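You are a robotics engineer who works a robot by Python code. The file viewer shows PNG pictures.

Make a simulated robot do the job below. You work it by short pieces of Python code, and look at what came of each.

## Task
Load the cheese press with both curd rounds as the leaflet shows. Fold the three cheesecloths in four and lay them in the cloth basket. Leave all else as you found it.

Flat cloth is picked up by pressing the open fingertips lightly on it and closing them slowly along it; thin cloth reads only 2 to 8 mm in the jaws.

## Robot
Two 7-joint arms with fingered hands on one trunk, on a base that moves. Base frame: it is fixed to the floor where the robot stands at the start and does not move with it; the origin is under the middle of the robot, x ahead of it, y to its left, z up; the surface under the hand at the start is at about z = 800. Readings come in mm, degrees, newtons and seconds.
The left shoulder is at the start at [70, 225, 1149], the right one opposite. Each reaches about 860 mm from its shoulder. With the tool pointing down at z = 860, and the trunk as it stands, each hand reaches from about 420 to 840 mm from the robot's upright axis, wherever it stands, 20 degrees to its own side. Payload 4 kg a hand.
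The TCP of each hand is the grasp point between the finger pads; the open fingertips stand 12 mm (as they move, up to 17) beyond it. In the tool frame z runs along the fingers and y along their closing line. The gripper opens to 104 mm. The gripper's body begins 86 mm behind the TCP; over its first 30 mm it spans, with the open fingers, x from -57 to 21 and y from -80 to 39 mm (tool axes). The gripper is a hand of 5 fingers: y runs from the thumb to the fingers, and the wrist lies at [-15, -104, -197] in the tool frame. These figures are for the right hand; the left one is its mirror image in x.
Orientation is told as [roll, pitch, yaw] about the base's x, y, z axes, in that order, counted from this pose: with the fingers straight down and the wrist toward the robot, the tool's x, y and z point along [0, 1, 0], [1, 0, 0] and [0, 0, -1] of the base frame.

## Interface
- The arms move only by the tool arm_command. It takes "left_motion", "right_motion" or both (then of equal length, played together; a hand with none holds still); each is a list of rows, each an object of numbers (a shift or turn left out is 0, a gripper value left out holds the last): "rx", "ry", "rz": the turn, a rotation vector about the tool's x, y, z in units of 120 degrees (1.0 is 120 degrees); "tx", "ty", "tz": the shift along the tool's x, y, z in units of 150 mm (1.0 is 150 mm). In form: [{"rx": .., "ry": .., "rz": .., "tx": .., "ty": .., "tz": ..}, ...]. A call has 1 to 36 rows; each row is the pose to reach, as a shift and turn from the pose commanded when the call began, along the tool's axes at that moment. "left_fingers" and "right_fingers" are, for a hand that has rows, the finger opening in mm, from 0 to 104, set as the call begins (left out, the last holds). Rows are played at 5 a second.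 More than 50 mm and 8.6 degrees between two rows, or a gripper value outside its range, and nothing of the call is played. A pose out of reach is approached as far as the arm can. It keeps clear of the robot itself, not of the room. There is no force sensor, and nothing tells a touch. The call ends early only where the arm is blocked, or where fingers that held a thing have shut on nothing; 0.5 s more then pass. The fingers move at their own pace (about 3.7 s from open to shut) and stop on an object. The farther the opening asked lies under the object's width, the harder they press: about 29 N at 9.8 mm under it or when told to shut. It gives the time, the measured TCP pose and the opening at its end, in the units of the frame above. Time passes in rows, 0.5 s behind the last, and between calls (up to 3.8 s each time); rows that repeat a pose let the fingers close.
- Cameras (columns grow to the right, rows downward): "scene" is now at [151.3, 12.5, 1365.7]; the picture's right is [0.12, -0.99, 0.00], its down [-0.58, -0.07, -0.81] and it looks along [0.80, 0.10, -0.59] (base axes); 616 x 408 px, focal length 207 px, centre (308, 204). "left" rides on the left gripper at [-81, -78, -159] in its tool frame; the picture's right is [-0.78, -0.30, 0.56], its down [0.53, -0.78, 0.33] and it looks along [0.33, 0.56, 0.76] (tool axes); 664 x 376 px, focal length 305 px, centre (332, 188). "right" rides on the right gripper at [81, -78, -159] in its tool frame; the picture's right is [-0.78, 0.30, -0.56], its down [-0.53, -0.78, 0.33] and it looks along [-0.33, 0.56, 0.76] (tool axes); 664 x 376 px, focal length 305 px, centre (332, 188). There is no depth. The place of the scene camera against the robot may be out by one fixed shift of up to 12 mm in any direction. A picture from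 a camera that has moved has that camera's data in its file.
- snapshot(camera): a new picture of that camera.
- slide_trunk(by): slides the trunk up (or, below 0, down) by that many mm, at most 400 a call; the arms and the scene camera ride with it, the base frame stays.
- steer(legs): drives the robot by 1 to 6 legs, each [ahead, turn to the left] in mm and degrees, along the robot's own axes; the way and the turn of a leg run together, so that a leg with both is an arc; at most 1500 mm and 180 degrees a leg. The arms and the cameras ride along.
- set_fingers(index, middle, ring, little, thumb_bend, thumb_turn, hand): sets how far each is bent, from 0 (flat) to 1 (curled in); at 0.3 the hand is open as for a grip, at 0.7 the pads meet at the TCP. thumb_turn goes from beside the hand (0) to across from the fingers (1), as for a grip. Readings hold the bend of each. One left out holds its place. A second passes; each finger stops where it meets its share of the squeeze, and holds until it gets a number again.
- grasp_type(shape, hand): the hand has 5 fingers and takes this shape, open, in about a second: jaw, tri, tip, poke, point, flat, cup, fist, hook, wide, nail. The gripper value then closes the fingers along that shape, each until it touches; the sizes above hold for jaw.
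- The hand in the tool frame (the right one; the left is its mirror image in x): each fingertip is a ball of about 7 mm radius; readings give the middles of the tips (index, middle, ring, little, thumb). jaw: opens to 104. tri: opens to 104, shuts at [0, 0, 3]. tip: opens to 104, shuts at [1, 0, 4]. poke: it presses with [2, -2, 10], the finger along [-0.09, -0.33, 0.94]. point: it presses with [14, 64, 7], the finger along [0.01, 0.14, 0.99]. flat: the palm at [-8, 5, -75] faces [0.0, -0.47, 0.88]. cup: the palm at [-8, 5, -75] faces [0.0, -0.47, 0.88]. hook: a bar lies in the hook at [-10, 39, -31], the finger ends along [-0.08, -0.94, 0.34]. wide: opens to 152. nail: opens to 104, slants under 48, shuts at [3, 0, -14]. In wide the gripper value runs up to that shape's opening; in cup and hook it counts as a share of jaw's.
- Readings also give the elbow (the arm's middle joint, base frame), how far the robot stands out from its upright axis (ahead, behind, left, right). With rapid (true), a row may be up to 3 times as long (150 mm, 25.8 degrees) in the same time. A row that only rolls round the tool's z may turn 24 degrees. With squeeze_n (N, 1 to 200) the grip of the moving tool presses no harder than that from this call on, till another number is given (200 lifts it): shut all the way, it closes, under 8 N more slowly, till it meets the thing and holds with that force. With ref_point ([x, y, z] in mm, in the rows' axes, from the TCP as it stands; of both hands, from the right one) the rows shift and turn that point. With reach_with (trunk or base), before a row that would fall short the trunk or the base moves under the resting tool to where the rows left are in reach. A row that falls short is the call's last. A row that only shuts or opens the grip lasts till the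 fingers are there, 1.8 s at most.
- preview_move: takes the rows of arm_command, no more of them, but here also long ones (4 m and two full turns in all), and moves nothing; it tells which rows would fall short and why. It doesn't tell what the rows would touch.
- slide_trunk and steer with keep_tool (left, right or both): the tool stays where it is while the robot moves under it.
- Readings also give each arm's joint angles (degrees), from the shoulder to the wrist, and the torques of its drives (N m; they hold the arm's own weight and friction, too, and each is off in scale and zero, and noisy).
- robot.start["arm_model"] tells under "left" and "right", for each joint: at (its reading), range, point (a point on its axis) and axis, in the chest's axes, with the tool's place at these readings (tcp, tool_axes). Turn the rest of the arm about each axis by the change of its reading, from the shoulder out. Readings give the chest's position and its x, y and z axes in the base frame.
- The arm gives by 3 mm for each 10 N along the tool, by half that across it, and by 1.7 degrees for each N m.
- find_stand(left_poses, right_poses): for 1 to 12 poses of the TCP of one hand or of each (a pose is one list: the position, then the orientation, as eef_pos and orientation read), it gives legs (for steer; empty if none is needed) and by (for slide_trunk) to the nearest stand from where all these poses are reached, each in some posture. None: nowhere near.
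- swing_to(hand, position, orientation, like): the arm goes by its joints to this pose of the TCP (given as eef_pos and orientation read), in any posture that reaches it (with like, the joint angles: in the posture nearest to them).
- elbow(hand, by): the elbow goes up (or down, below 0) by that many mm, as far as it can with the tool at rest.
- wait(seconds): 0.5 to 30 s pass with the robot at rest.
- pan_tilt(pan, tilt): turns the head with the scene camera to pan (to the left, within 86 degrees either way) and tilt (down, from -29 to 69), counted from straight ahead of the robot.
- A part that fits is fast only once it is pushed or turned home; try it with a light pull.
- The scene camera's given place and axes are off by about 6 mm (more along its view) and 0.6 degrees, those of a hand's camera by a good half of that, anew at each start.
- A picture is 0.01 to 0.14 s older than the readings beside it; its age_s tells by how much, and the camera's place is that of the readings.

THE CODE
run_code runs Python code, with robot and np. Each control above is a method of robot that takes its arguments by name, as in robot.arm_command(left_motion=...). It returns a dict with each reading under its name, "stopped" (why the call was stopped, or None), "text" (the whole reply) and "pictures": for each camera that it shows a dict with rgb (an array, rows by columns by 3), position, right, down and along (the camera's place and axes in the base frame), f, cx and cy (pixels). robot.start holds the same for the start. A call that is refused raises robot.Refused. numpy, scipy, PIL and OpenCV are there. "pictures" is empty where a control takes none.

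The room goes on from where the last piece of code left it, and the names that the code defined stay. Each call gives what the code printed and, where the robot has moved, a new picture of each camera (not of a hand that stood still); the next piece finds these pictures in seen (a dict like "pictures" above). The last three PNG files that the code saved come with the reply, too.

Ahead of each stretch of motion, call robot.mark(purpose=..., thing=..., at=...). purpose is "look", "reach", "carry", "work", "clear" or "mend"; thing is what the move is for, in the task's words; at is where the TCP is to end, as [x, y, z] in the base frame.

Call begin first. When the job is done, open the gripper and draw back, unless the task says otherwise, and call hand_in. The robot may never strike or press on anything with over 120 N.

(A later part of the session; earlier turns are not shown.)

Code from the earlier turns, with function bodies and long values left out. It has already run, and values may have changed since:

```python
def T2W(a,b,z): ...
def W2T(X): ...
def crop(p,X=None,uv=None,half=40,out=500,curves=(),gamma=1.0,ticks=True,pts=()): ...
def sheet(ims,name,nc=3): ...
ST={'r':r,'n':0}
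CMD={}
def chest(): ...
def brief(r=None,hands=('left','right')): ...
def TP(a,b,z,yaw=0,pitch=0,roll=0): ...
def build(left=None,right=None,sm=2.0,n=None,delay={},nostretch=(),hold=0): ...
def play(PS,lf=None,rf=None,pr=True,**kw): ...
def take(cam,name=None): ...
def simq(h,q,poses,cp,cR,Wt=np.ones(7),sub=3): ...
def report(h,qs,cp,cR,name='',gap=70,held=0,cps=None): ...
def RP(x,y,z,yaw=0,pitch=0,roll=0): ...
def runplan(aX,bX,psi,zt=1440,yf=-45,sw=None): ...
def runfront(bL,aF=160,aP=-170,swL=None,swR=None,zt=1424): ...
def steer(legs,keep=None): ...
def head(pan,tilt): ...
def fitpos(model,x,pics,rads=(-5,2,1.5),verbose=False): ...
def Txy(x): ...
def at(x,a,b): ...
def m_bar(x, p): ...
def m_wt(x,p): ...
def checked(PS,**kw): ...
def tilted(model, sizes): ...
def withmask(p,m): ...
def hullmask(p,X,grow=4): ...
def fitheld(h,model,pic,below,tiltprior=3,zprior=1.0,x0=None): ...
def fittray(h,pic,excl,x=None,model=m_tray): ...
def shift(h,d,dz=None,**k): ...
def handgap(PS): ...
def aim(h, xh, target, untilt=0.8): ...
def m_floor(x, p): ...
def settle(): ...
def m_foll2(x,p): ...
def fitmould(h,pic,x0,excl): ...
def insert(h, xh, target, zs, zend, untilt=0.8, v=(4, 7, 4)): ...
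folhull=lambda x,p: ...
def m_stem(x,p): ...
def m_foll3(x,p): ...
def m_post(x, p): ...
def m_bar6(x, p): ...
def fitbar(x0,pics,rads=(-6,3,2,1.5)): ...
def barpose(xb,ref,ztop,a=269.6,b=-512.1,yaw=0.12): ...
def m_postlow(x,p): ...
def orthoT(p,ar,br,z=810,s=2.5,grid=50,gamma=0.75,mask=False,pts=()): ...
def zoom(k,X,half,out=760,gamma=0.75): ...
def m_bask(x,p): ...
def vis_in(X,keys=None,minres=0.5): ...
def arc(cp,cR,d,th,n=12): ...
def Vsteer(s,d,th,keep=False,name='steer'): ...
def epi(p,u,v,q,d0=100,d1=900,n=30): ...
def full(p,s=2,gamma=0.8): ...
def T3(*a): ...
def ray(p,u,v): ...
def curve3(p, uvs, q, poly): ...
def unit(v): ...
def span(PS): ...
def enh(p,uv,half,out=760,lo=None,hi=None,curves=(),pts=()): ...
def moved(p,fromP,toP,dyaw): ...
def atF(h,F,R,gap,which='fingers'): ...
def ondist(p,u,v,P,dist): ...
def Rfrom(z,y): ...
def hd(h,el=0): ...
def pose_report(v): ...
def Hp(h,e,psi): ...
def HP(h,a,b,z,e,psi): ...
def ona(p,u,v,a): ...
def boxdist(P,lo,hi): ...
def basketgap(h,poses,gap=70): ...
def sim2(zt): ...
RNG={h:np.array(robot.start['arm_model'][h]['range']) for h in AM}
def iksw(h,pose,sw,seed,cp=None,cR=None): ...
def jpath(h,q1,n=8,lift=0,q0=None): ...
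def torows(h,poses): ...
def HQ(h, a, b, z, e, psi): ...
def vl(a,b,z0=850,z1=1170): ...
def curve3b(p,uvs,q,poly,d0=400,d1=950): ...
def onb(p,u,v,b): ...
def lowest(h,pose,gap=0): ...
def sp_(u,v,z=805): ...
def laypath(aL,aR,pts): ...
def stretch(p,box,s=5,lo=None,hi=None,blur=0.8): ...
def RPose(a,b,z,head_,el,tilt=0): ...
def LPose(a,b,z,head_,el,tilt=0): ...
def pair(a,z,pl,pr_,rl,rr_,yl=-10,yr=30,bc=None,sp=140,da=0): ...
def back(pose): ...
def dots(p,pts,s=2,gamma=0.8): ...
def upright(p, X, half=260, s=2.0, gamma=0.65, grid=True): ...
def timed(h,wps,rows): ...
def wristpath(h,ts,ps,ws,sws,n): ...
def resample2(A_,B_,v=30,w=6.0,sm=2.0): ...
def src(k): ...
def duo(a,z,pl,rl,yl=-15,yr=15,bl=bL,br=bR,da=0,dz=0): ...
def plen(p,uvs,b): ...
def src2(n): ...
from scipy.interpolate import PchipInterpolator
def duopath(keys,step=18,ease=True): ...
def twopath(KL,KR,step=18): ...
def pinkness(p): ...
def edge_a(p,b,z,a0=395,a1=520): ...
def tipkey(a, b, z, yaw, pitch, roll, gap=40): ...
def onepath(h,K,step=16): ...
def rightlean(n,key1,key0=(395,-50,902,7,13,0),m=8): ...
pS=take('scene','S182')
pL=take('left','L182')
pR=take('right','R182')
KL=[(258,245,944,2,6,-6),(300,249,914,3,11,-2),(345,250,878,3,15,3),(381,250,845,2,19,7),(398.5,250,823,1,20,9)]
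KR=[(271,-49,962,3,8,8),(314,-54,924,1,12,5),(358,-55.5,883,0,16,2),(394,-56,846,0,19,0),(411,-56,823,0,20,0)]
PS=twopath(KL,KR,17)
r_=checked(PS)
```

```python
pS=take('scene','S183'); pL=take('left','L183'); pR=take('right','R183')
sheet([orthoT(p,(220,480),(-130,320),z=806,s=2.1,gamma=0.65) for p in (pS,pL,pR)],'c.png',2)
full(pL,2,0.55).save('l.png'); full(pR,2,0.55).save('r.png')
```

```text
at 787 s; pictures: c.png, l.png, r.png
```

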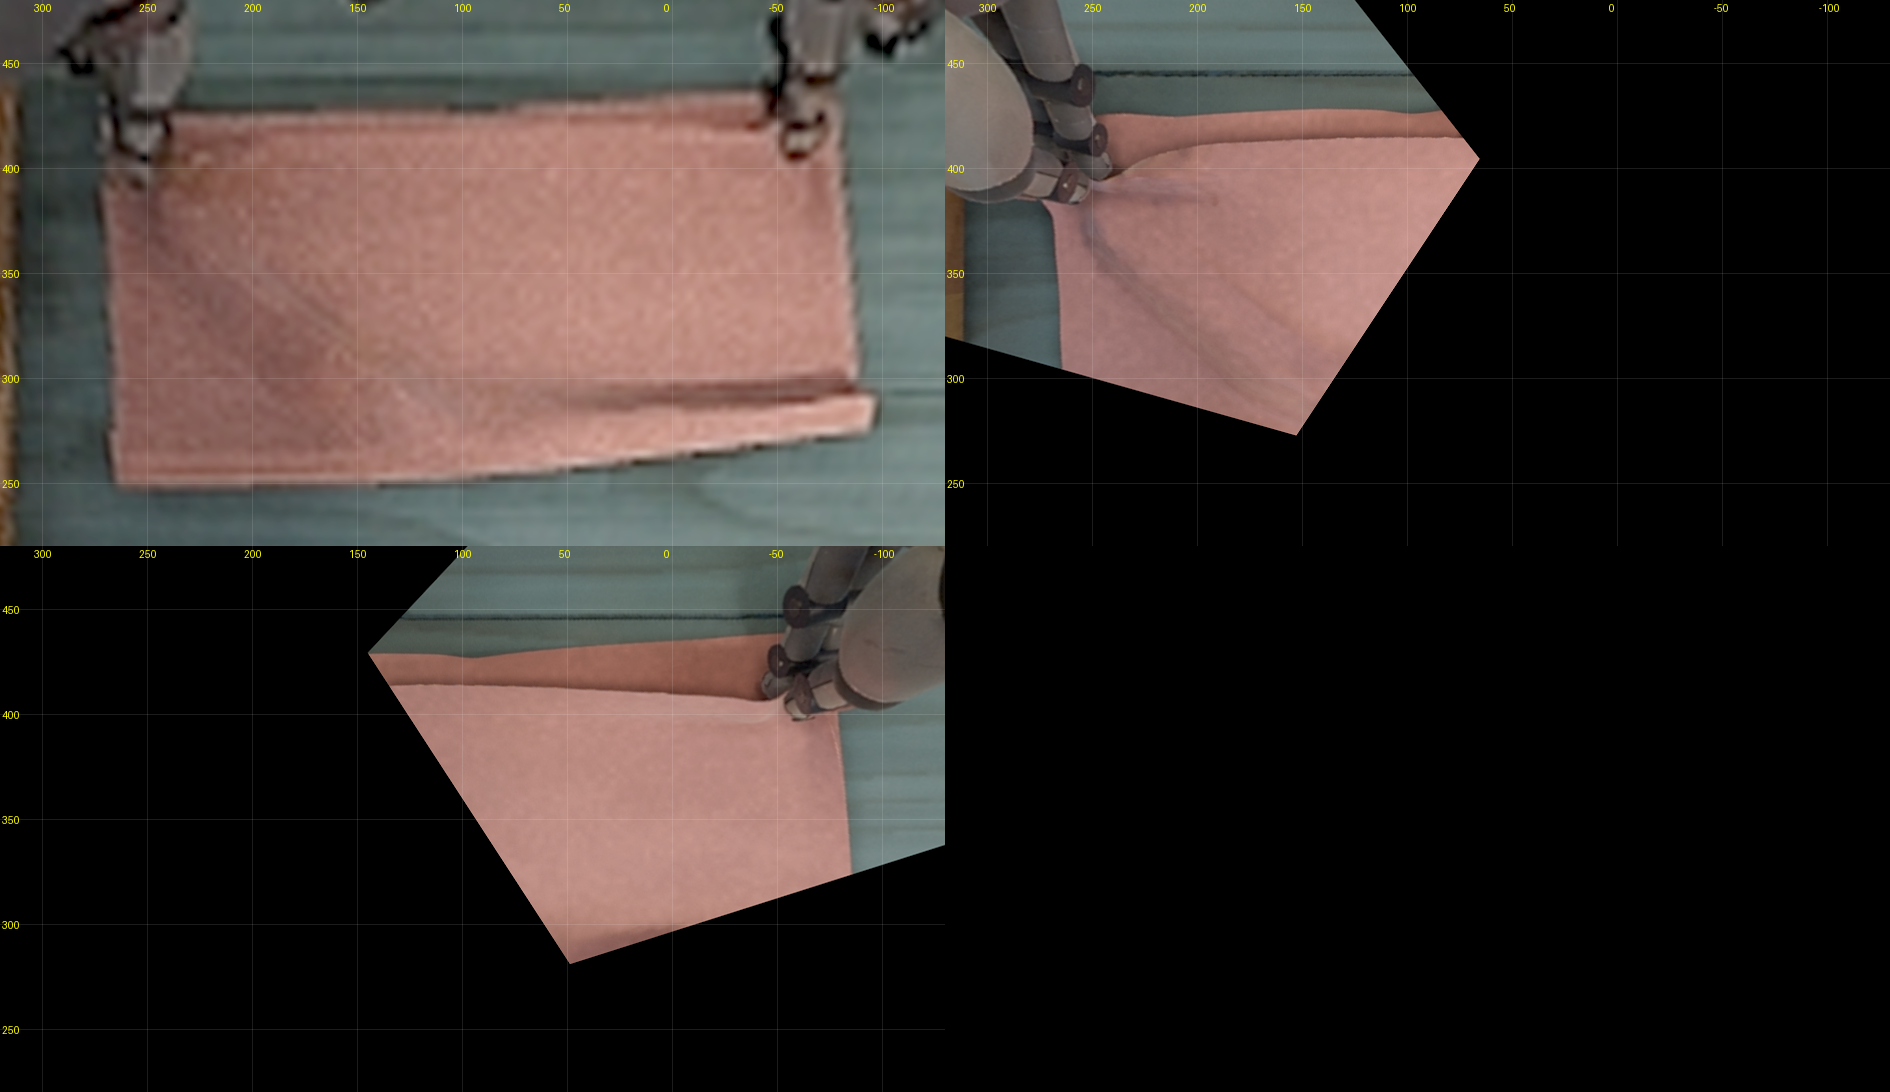

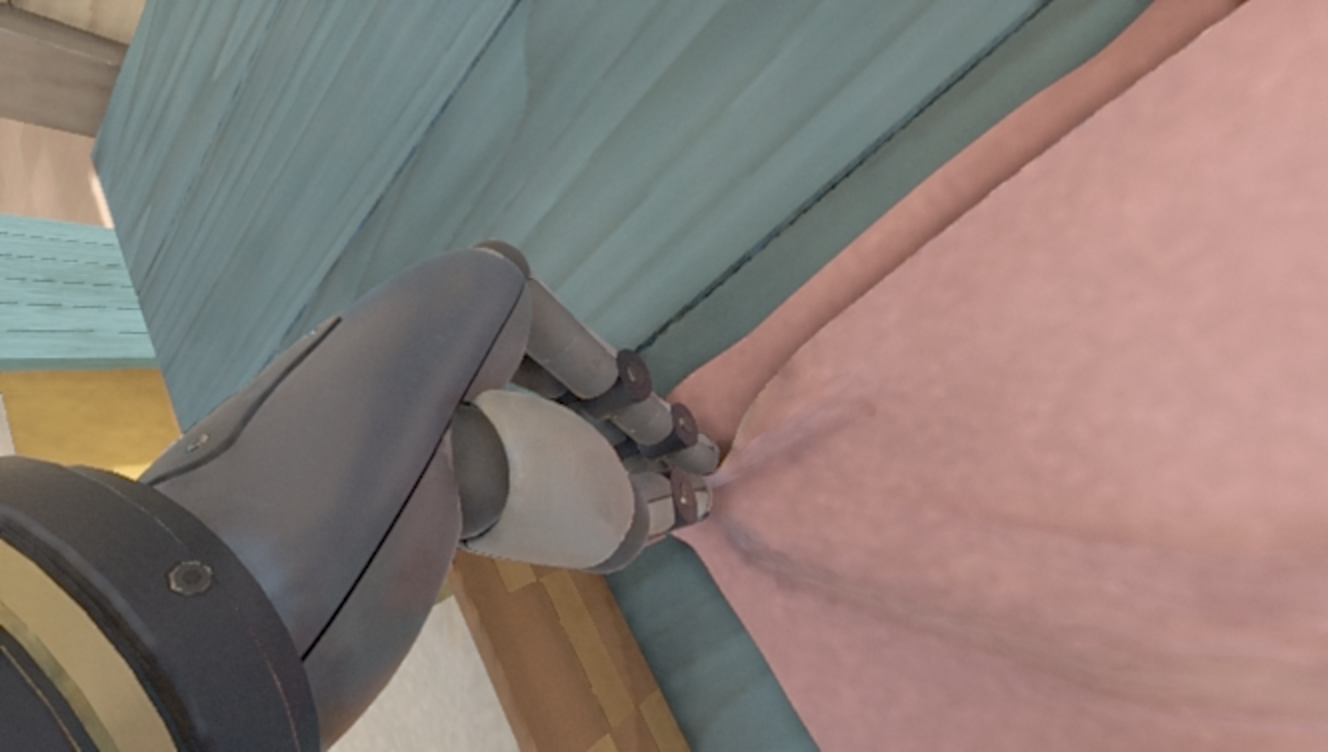

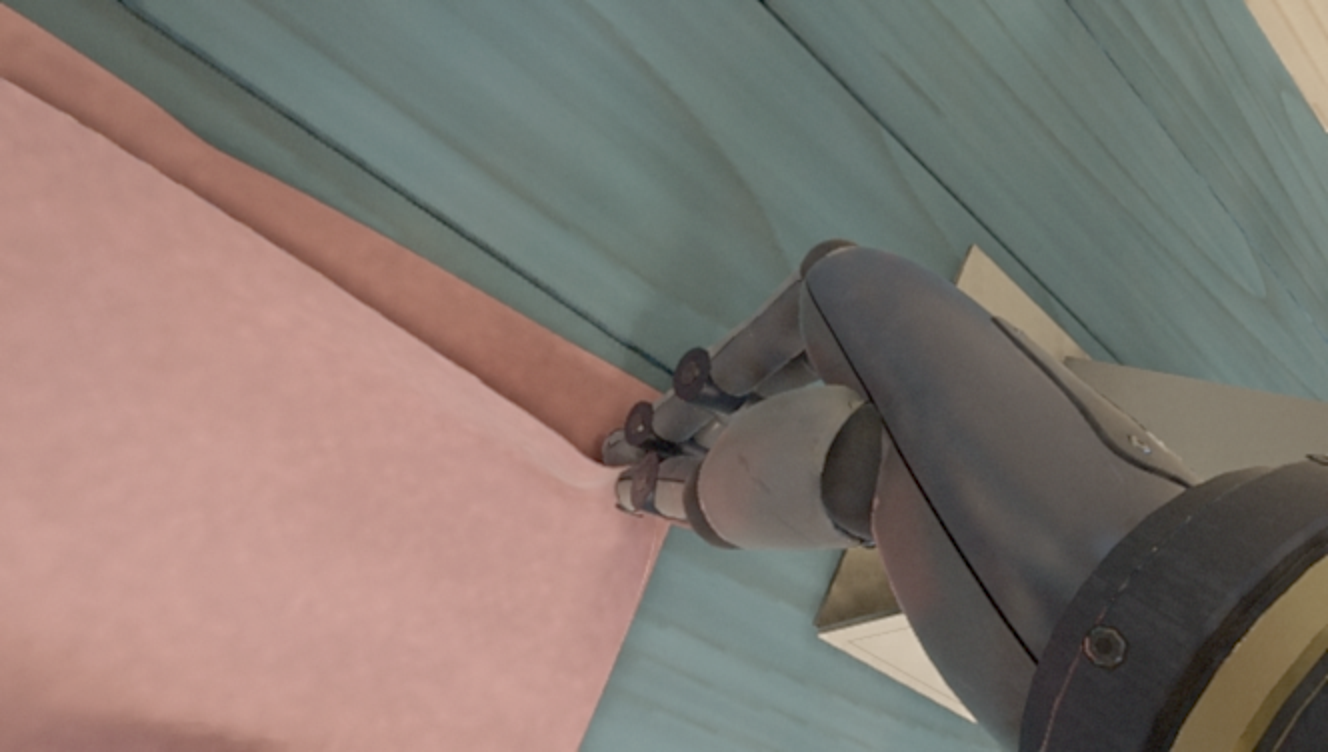

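```python
KL=[(398.5,250,823,1,20,9),(406,250,823,1,20,9)]
KR=[(411,-56,823,0,20,0),(422,-56,827,0,17,0)]
PS=twopath(KL,KR,6); print(span(PS),len(PS['left']),basketgap('left',PS['left'],26))
robot.mark(purpose='work',thing='pink cheesecloth: first fold, top edge onto the hem',at=list(map(float,T2W(406,250,823))))
r_=checked(PS)
robot.mark(purpose='clear',thing='pink cheesecloth: let go after the first fold',at=list(map(float,T2W(422,-56,827))))
r_=robot.set_fingers(hand='right',index=0.66,middle=0.5,thumb_bend=0.55); ST['r']=r_
print(r_['right_fingertips'],r_['right_bend'],r_['stopped']); brief(r_)
```

```text
[306. 306. 306.] 3 11.2
left(3)      arm leaf 368 post 541 | hand leaf 286 post 467 wall 478 | marg 39 J2 | L 559-563 | sw 58..58 end 58 [ 41  17 -66  64  27 -69  45]
right(3)     arm leaf 113 post 165 | hand leaf 40 post 249 wall 465 | marg 51 J2 | L 555-556 | sw 78..78 end 78 [ 49  29 -80  67  43 -53  50]
t 787.9 chest [-161.3, 86.3, 1372.6] hd 12.91
left T [406.2 250.4 822.5] oriT [ 9.2 20.   1.1] err [ 0.2  0.4 -0.5] gap 0.0 q [ 41  17 -66  64  27 -69  45] elbT [ 148  423 1136]
right T [421.6 -55.7 827.2] oriT [ 0.2 17.1 -0.1] err [-0.4  0.3  0.2] gap 0.0 q [ 48  29 -80  67  43 -53  50] elbT [ 159 -246 1177]
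[[7.7, 11.7, 7.5], [-10.0, 10.4, 2.4], [-24.8, -5.1, -65.6], [-36.7, -5.2, -69.7], [-3.2, -23.3, 3.9]] [0.61, 0.69, 1.0, 1.0, 0.62, 1.0] None
t 789.2 chest [-161.3, 86.2, 1372.6] hd 12.91
left T [406.3 250.1 822.4] oriT [ 9.2 20.   1.1] err [ 0.3  0.1 -0.6] gap 0.0 q [ 41  17 -66  64  27 -69  45] elbT [ 148  423 1136]
right T [421.7 -55.6 827. ] oriT [ 0.2 17.2 -0.1] err [-0.3  0.4  0. ] gap 21.9 q [ 48  29 -80  67  43 -53  50] elbT [ 159 -246 1177]
at 789 s; pictures: scene, right, left
```

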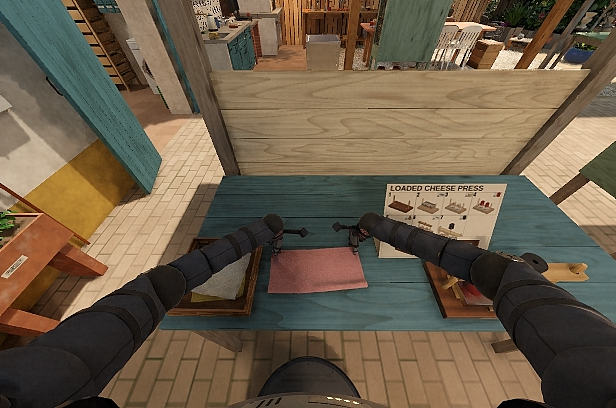

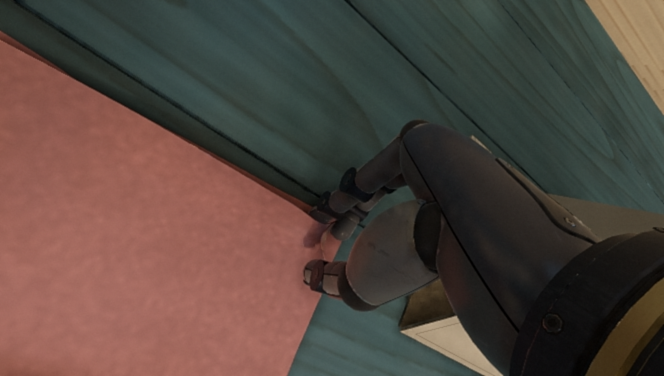

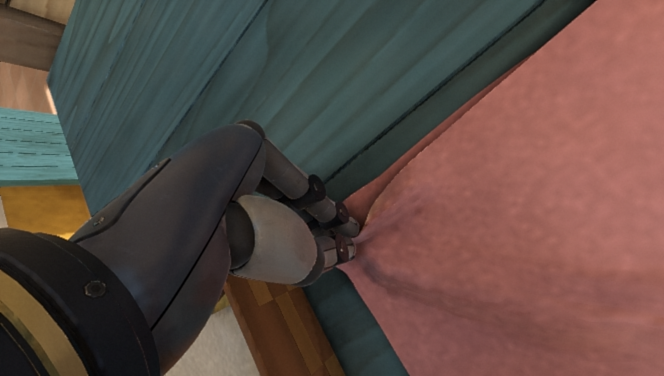

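```python
pS=take('scene','S184'); pL=take('left','L184'); pR=take('right','R184')
sheet([orthoT(p,(220,480),(-130,320),z=806,s=2.1,gamma=0.65) for p in (pS,pL,pR)],'c.png',2)
crop(pR,uv=(330,230),half=55,out=1000,gamma=0.45).save('r.png')
print(ST['r']['text'][:900])
```

```text
time: 789.2
left_eef_pos: [341.1, 333.6, 822.4]
left_orientation: [9.2, 20.0, 13.8]
left_finger_gap: 0.0
left_shape: tri
left_bend: [0.7, 0.71, 1.0, 1.0, 0.7, 1.0]
left_fingertips: [[-8.9, 2.6, 3.6], [8.0, 2.2, 4.7], [24.6, -4.6, -66.1], [35.8, -5.9, -70.8], [0.0, -7.4, 3.2]]
left_joint angles: [41.1, 16.7, -65.8, 63.8, 26.8, -68.7, 45.1]
left_joint torques: [16.23, -0.23, 2.84, 2.89, -0.41, 0.13, -0.03]
left_elbow: [51.0, 445.0, 1136.0]
right_eef_pos: [423.6, 38.8, 827.0]
right_orientation: [0.2, 17.2, 12.7]
right_finger_gap: 21.9
right_shape: fingers
right_bend: [0.61, 0.69, 1.0, 1.0, 0.62, 1.0]
right_fingertips: [[7.7, 11.7, 7.5], [-10.0, 10.4, 2.4], [-24.8, -5.1, -65.6], [-36.7, -5.2, -69.7], [-3.2, -23.3, 3.9]]
right_joint angles: [48.5, 28.7, -80.0, 67.3, 43.3, -52.9, 50.3]
right_joint torques: [14.55, 1.81, 6.54, 3.01, -0.15, 0.17, 0.09]
right_elbow: [209.0, -205.0, 1177.0]
trunk
at 789 s; pictures: c.png, r.png
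```

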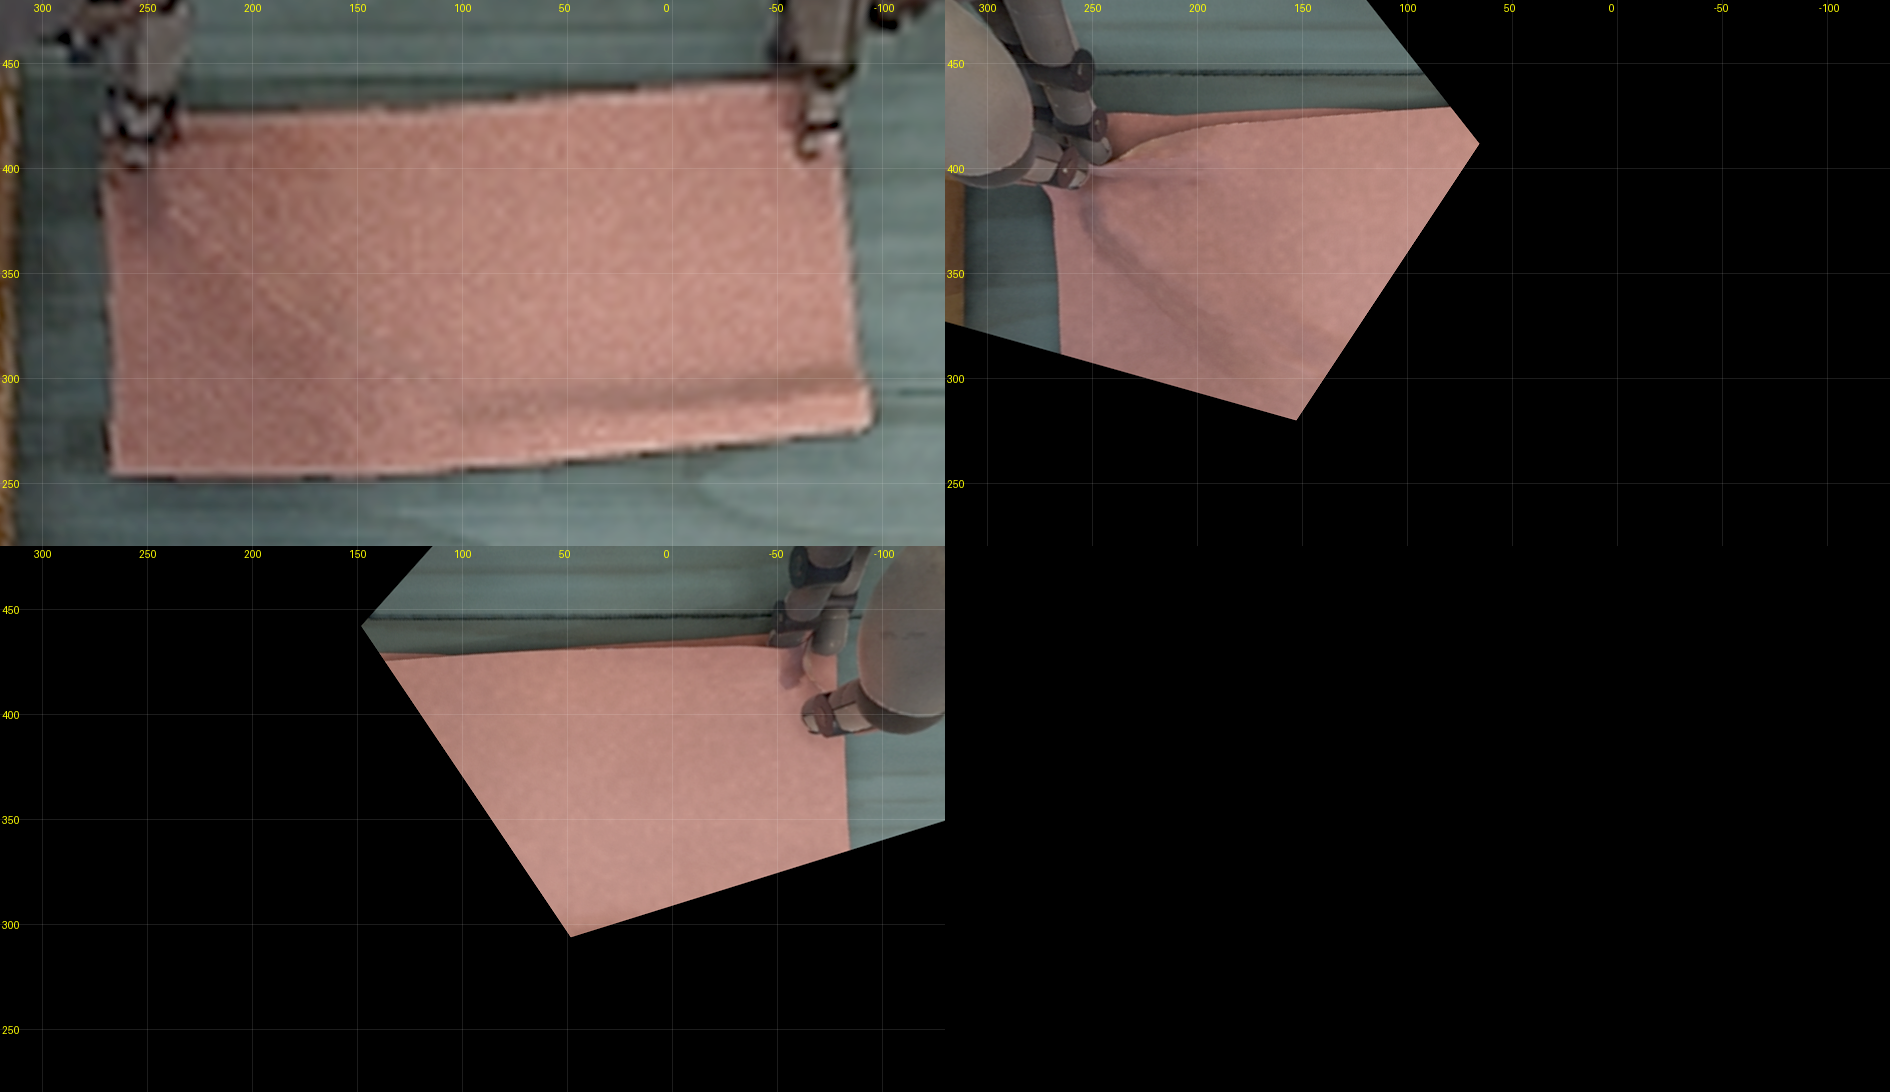

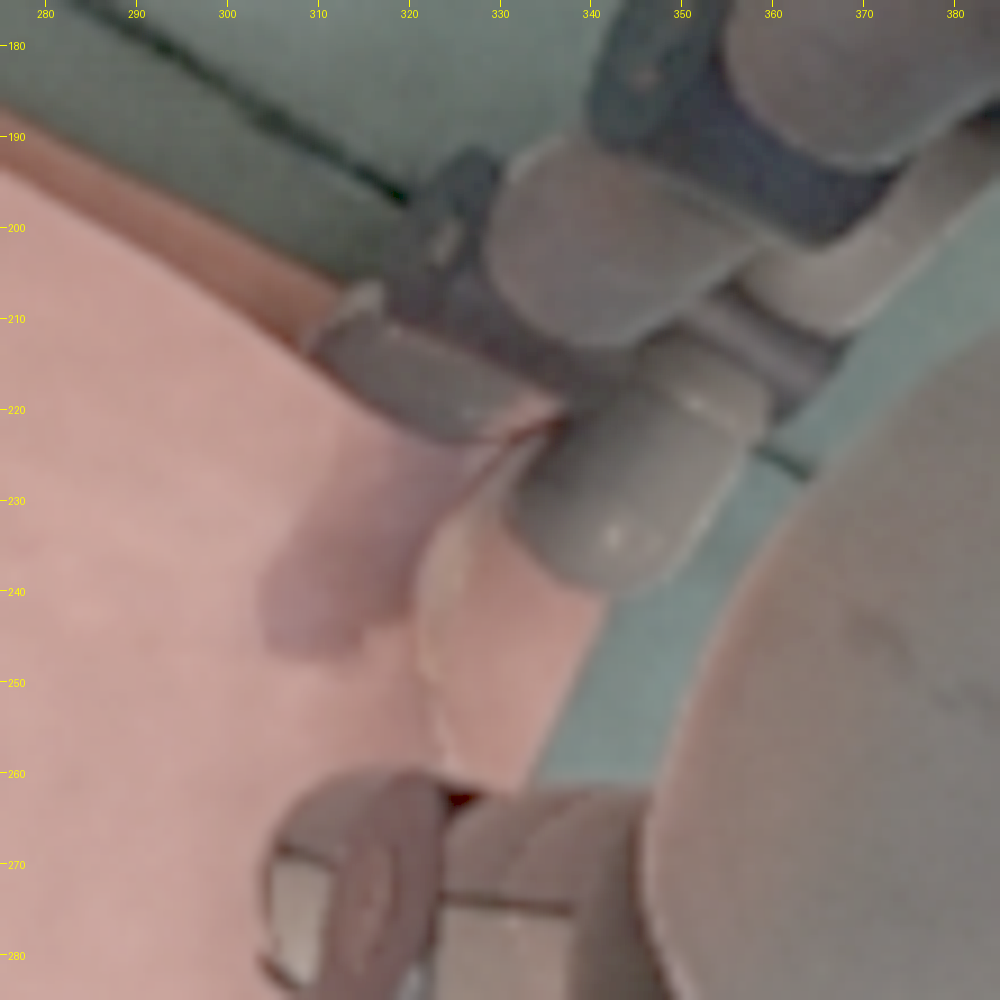

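```python
Lw=[TP(406,250,824,1,20,9)+(0.3,4),TP(409,249,836,0,19,9)+(6,4),TP(408,242,866,-6,15,6)+(15,5)]
PS=build(left=Lw,sm=0.8); PS['right']=[CMD['right']]*len(PS['left'])
print([W2T(p).round().astype(int).tolist() for p,R in PS['left']],basketgap('left',PS['left'],26))
```

```text
[[406, 250, 823], [406, 250, 823], [406, 250, 824], [406, 250, 824], [407, 250, 829], [409, 249, 834], [409, 247, 845], [408, 244, 858], [408, 242, 866]] 11.2
at 789 s; pictures: none, as the robot has not moved
```

```python
robot.mark(purpose='clear',thing='pink cheesecloth: let go after the first fold',at=list(map(float,T2W(408,242,866))))
r_=play(PS,lf=26,squeeze_n=200); print(r_['right_shape'],r_['right_fingertips'],r_['right_bend'],r_['left_fingertips'])
r_=robot.set_fingers(hand='right',index=0.72,middle=0.4,thumb_bend=0.5); ST['r']=r_
print(r_['right_fingertips'],r_['right_bend'],r_['stopped'])
```

```text
t 792.1 chest [-161.3, 86.2, 1372.6] hd 12.91
left T [408.4 241.8 865.3] oriT [ 6.1 14.9 -5.8] err [ 0.4 -0.2 -0.7] gap 27.3 q [ 41  22 -65  77  26 -69  44] elbT [ 140  455 1142]
right T [421.7 -55.7 827. ] oriT [ 0.2 17.2 -0.1] err [-0.3  0.3  0. ] gap 25.7 q [ 48  29 -80  67  43 -53  50] elbT [ 159 -246 1177]
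fingers [[6.6, 12.7, 4.2], [-10.7, 32.6, 3.7], [-24.8, -5.1, -65.6], [-36.7, -5.2, -69.7], [-2.9, -26.6, 2.0]] [0.66, 0.5, 1.0, 1.0, 0.54, 1.0] [[-8.7, 19.8, 4.8], [9.6, 20.2, 3.7], [25.9, -6.6, -56.0], [37.6, -8.2, -61.6], [-0.8, -20.7, 2.8]]
[[6.3, 2.2, 1.7], [-11.0, 46.6, 5.0], [-24.8, -5.1, -65.6], [-36.7, -5.2, -69.7], [-3.5, -32.5, 1.6]] [0.72, 0.4, 1.0, 1.0, 0.54, 1.0] None
at 793 s; pictures: scene, left
```

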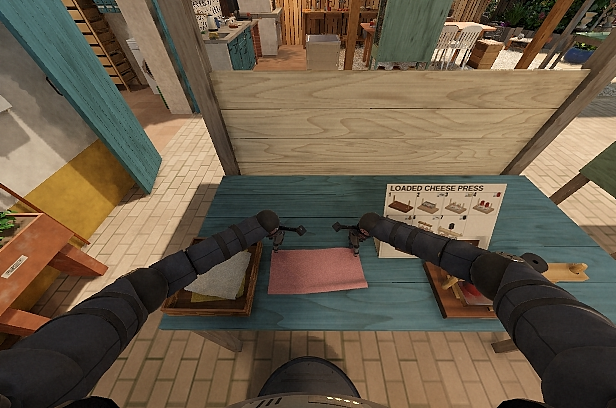

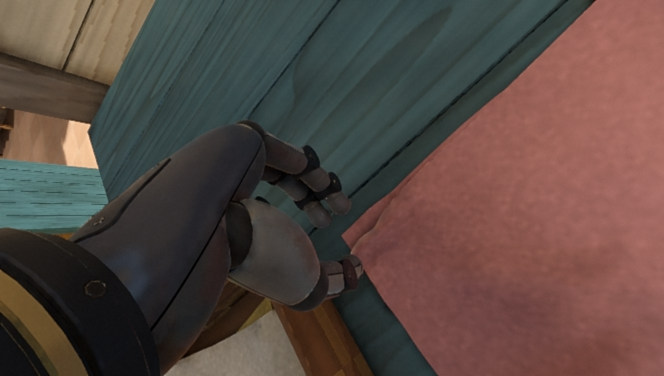

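```python
pS=take('scene','S185'); pL=take('left','L185'); pR=take('right','R185')
sheet([orthoT(p,(220,480),(-130,320),z=806,s=2.1,gamma=0.65) for p in (pS,pL,pR)],'c.png',2)
sheet([crop(pR,uv=(325,220),half=70,out=950,gamma=0.45),crop(pL,uv=(370,235),half=55,out=950,gamma=0.45)],'r.png',2)
```

```text
at 793 s; pictures: c.png, r.png
```

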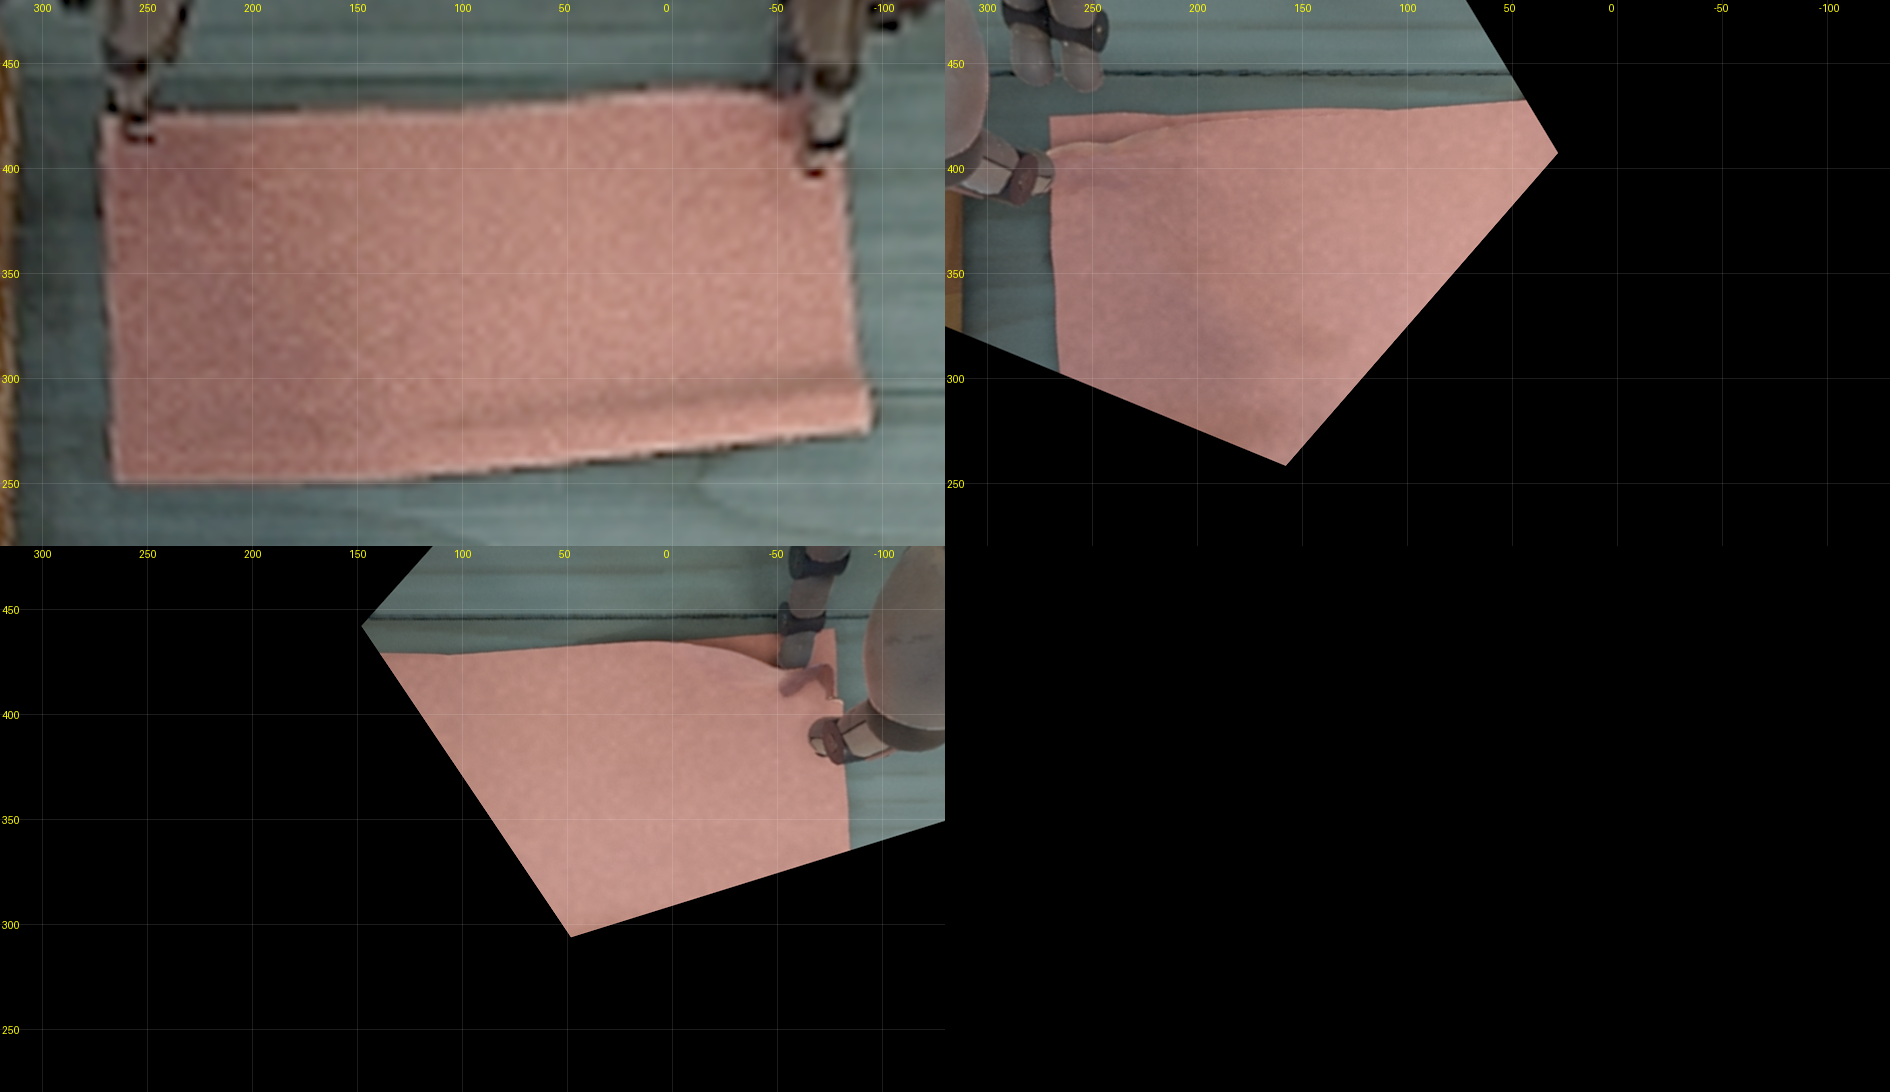

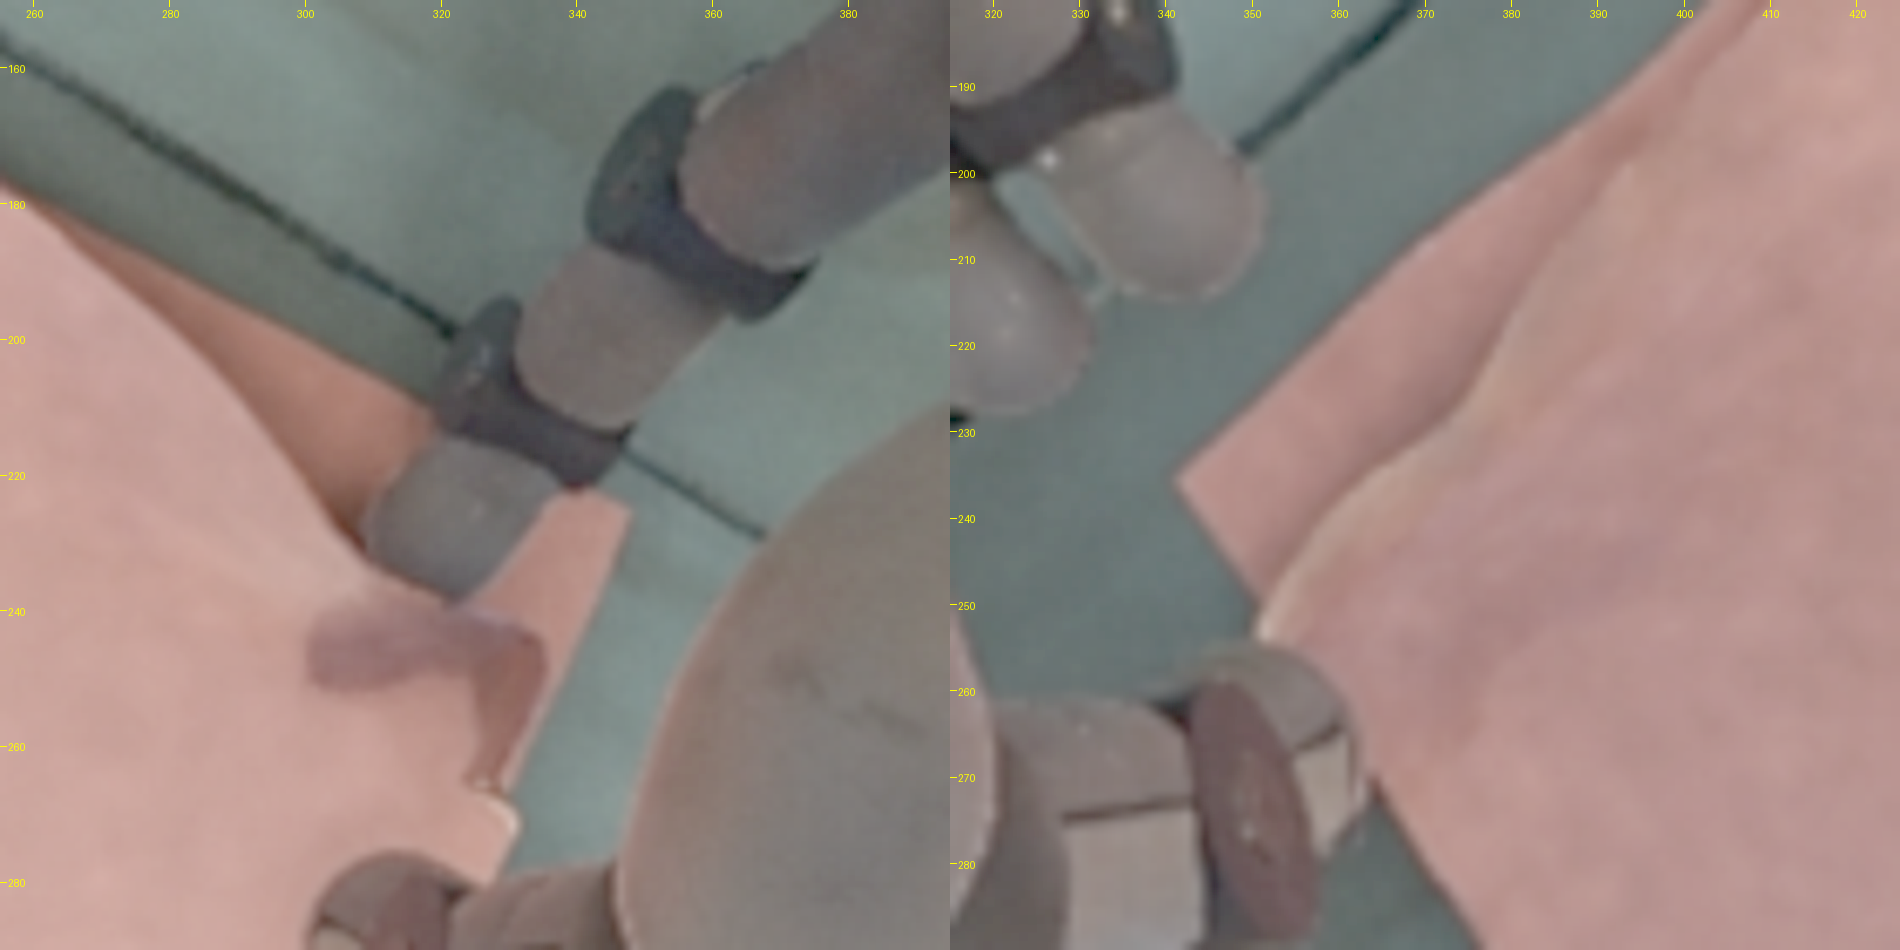

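```python
RPp=TP(287,90,872,92.5,-2); LP=TP(393,94.5,865,-87.5,-1)
for sw in (60,75,90):
    q,c=iksw('right',RPp,sw,np.array([45,35,-90,100,70,-35,-33.])); print('R',sw,np.round(q).astype(int),c)
for sw in (45,60,75):
    q,c=iksw('left',LP,sw,np.array([42,19,-71,74,75,-51,-51.])); print('L',sw,np.round(q).astype(int),c)
print(RNG)
```

```text
R 60 [ 34  29 -65  87  74 -54 -54] 0.0
R 75 [ 45  32 -82  87  83 -43 -51] 0.0
R 90 [ 57  32 -99  87  93 -33 -51] 0.0
L 45 [ 41   8 -55  56  71 -58 -63] 0.0
L 60 [ 47  11 -69  56  83 -51 -61] 0.0
L 75 [ 54  13 -84  56  96 -44 -61] 0.0
{'left': array([[ -66.,  170.],
       [ -23.,  147.],
       [-147.,  147.],
       [   2.,  144.],
       [-164.,  164.],
       [-115.,  115.],
       [-172.,  172.]]), 'right': array([[ -66.,  170.],
       [ -23.,  147.],
       [-147.,  147.],
       [   2.,  144.],
       [-164.,  164.],
       [-115.,  115.],
       [-172.,  172.]])}
at 793 s; pictures: none, as the robot has not moved
```

```python
KL=[(408,242,866,-6,15,6),(408,238,868,-9,14,5),(407,228,872,-16,12,4),(403,185,880,-48,6,1),(397,130,876,-76,1,0),(393,94.5,856,-87.5,-1,0)]
KR=[(422,-56,827,0,17,0),(430,-56,842,1,16,0),(424,-50,872,8,13,0),(365,-5,888,42,5,0),(305,58,880,78,-1,0),(287,90,856,92.5,-2,0)]
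def twopath2(KL,KR,step=20,dstep=7):
    KL=np.array(KL,float); KR=np.array(KR,float)
    d=np.max([np.linalg.norm(np.diff(K[:,:3],axis=0),axis=1) for K in (KL,KR)]+[np.linalg.norm(np.diff(K[:,3:],axis=0),axis=1)*step/dstep for K in (KL,KR)],axis=0)
    s=np.r_[0,np.cumsum(d)]; fL=PchipInterpolator(s,KL,axis=0); fR=PchipInterpolator(s,KR,axis=0)
    n=int(np.ceil(s[-1]/step))+1; w=np.ones(n); w[0]=0.5; w[-1]=0.4
    t=np.cumsum(w)/w.sum()*s[-1]
    return {'left':[TP(*k) for k in fL(t)],'right':[TP(*k) for k in fR(t)]}
PS=twopath2(KL,KR,20,6.5); cp,cR=chest()
print(len(PS['left']),[int(handgap({'left':[a_],'right':[b_]})) for a_,b_ in zip(PS['left'],PS['right'])],basketgap('left',PS['left'],76))
for h,v in PS.items():
    qs=simq(h,ST['r'][h+'_joint angles'],v,cp,cR,sub=2); report(h,qs,cp,cR,h); print(np.round(qs[::3]).astype(int).tolist())
    print([round(float(lowest(h,w,min(76,26+5.6*(i+3)))[0])) for i,w in enumerate(v)])
a={h+'_motion':torows(h,v) for h,v in PS.items()}; print(robot.preview_move(**a)['text'])
```

```text
17 [69, 69, 67, 68, 72, 78, 87, 94, 75, 61, 50, 28, 17, 22, 23, 19, 23] 41.0
left         arm leaf 332 post 518 | hand leaf 196 post 397 wall 472 | marg 33 J2 | L 511-588 | sw 58..67 end 61 [ 47  11 -72  54  86 -50 -63]
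[[41, 23, -65, 78, 27, -68, 42], [41, 25, -67, 81, 31, -60, 32], [43, 26, -70, 80, 42, -51, 13], [46, 25, -72, 77, 57, -45, -10], [47, 21, -73, 70, 72, -45, -33], [48, 13, -72, 57, 84, -49, -59]]
[849, 851, 854, 856, 858, 860, 862, 864, 865, 865, 865, 865, 865, 864, 860, 849, 844]
right        arm leaf 114 post 168 | hand leaf 41 post 242 wall 457 | marg 46 J3 | L 465-553 | sw 78..93 end 89 [ 55  31 -99  84  95 -32 -54]
[[49, 29, -80, 68, 43, -53, 50], [51, 36, -81, 81, 42, -51, 44], [51, 40, -85, 90, 43, -44, 31], [53, 41, -91, 94, 52, -34, 12], [57, 39, -99, 93, 70, -27, -15], [56, 32, -100, 86, 93, -30, -49]]
[817, 837, 854, 859, 864, 868, 871, 873, 874, 874, 874, 873, 872, 869, 862, 849, 843]
every row is in reach
left fingertips at the last pose, as now bent (base frame): [[359.0, 157.0, 852.0], [377.0, 162.0, 852.0], [385.0, 193.0, 911.0], [396.0, 197.0, 917.0], [357.0, 199.0, 852.0]]
right fingertips at the last pose, as now bent (base frame): [[253.0, 153.0, 854.0], [258.0, 199.0, 854.0], [286.0, 151.0, 921.0], [298.0, 154.0, 926.0], [272.0, 121.0, 853.0]]
at 793 s; pictures: scene
```

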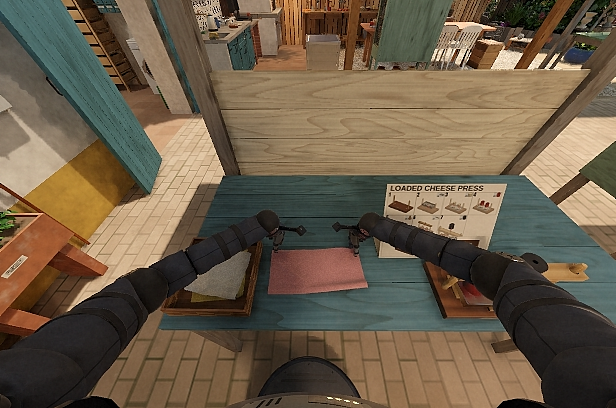

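```python
PS['right']=[TP(425,-56,830,0,17,0)]+PS['right']; PS['left']=[CMD['left']]+PS['left']
PS['right'][1]=TP(429,-56,839,1,16,0)
print([W2T(p).round().astype(int).tolist() for p,R in PS['right'][:5]])
robot.mark(purpose='reach',thing='pink cheesecloth: middle line, for the second fold',at=list(map(float,T2W(393,94.5,812))))
r_=checked(PS,lf=76,rf=76); print(r_['right_shape'],r_['left_fingertips'],r_['right_fingertips'])
```

```text
[[425, -56, 830], [429, -56, 839], [429, -55, 856], [424, -50, 872], [417, -44, 878]]
left(18)     arm leaf 332 post 518 | hand leaf 196 post 397 wall 472 | marg 33 J2 | L 511-588 | sw 58..67 end 61 [ 47  11 -72  54  86 -50 -63]
right(18)    arm leaf 113 post 167 | hand leaf 41 post 242 wall 457 | marg 46 J3 | L 465-555 | sw 78..93 end 89 [ 55  31 -99  84  95 -32 -54]
t 797.1 chest [-161.6, 86.0, 1372.4] hd 12.91
left T [392.6  93.9 855.6] oriT [ -0.1  -1.  -87.6] err [-0.4 -0.6 -0.4] gap 74.5 q [ 47  10 -71  54  86 -50 -63] elbT [ 177  388 1155]
right T [286.4  90.2 856.9] oriT [ 0.1 -2.2 92.4] err [-0.6  0.2  0.9] gap 78.8 q [  57   30 -101   84   96  -30  -54] elbT [ 176 -255 1208]
tri [[-9.1, 43.9, 3.6], [9.2, 45.5, 3.9], [25.9, -6.6, -56.0], [37.6, -8.2, -61.6], [0.5, -46.6, 3.1]] [[9.4, 44.7, 4.3], [-9.4, 44.8, 3.7], [-25.1, -7.3, -55.2], [-35.2, -9.1, -61.6], [-0.3, -45.4, 2.7]]
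at 797 s; pictures: scene, right, left
```

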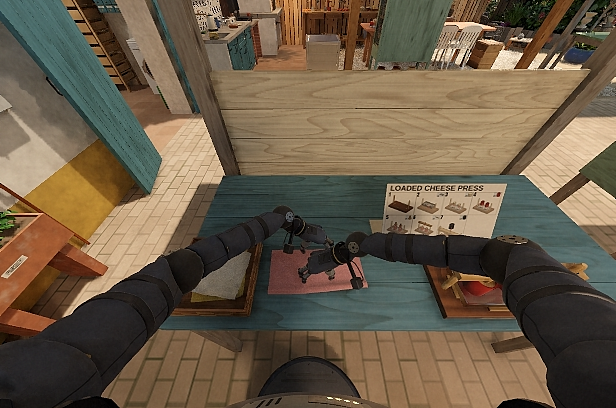

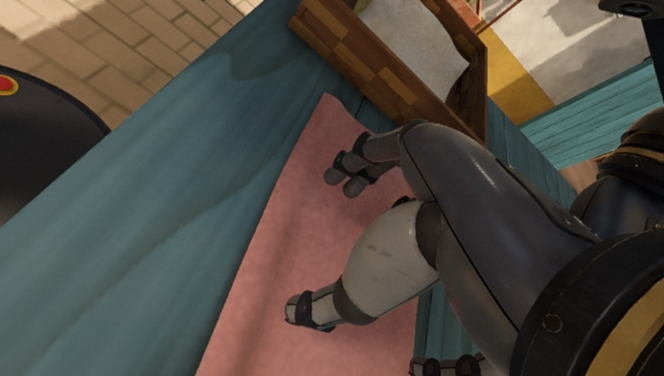

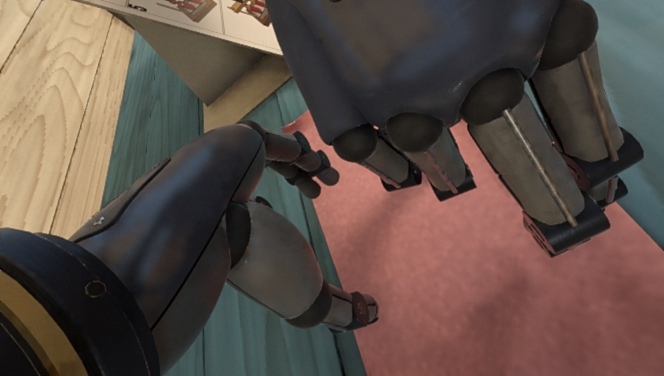

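```python
pS=take('scene','S186'); pL=take('left','L186'); pR=take('right','R186')
pts=[]
for h,K in (('left',(393,94.5,812,-87.5,-1)),('right',(287,90,812,92.5,-2))):
    p,R=TP(*K)
    for i in (0,1,4): pts.append(p+R@np.array(ST['r'][h+'_fingertips'][i]))
print([W2T(x).round().astype(int).tolist() for x in pts])
sheet([orthoT(p,(220,480),(-130,320),z=805,s=2.1,gamma=0.65,pts=pts) for p in (pS,pL,pR)],'c.png',2)
```

```text
[[386, 50, 809], [404, 49, 809], [391, 141, 808], [276, 134, 809], [294, 135, 810], [289, 45, 808]]
at 797 s; pictures: c.png
```

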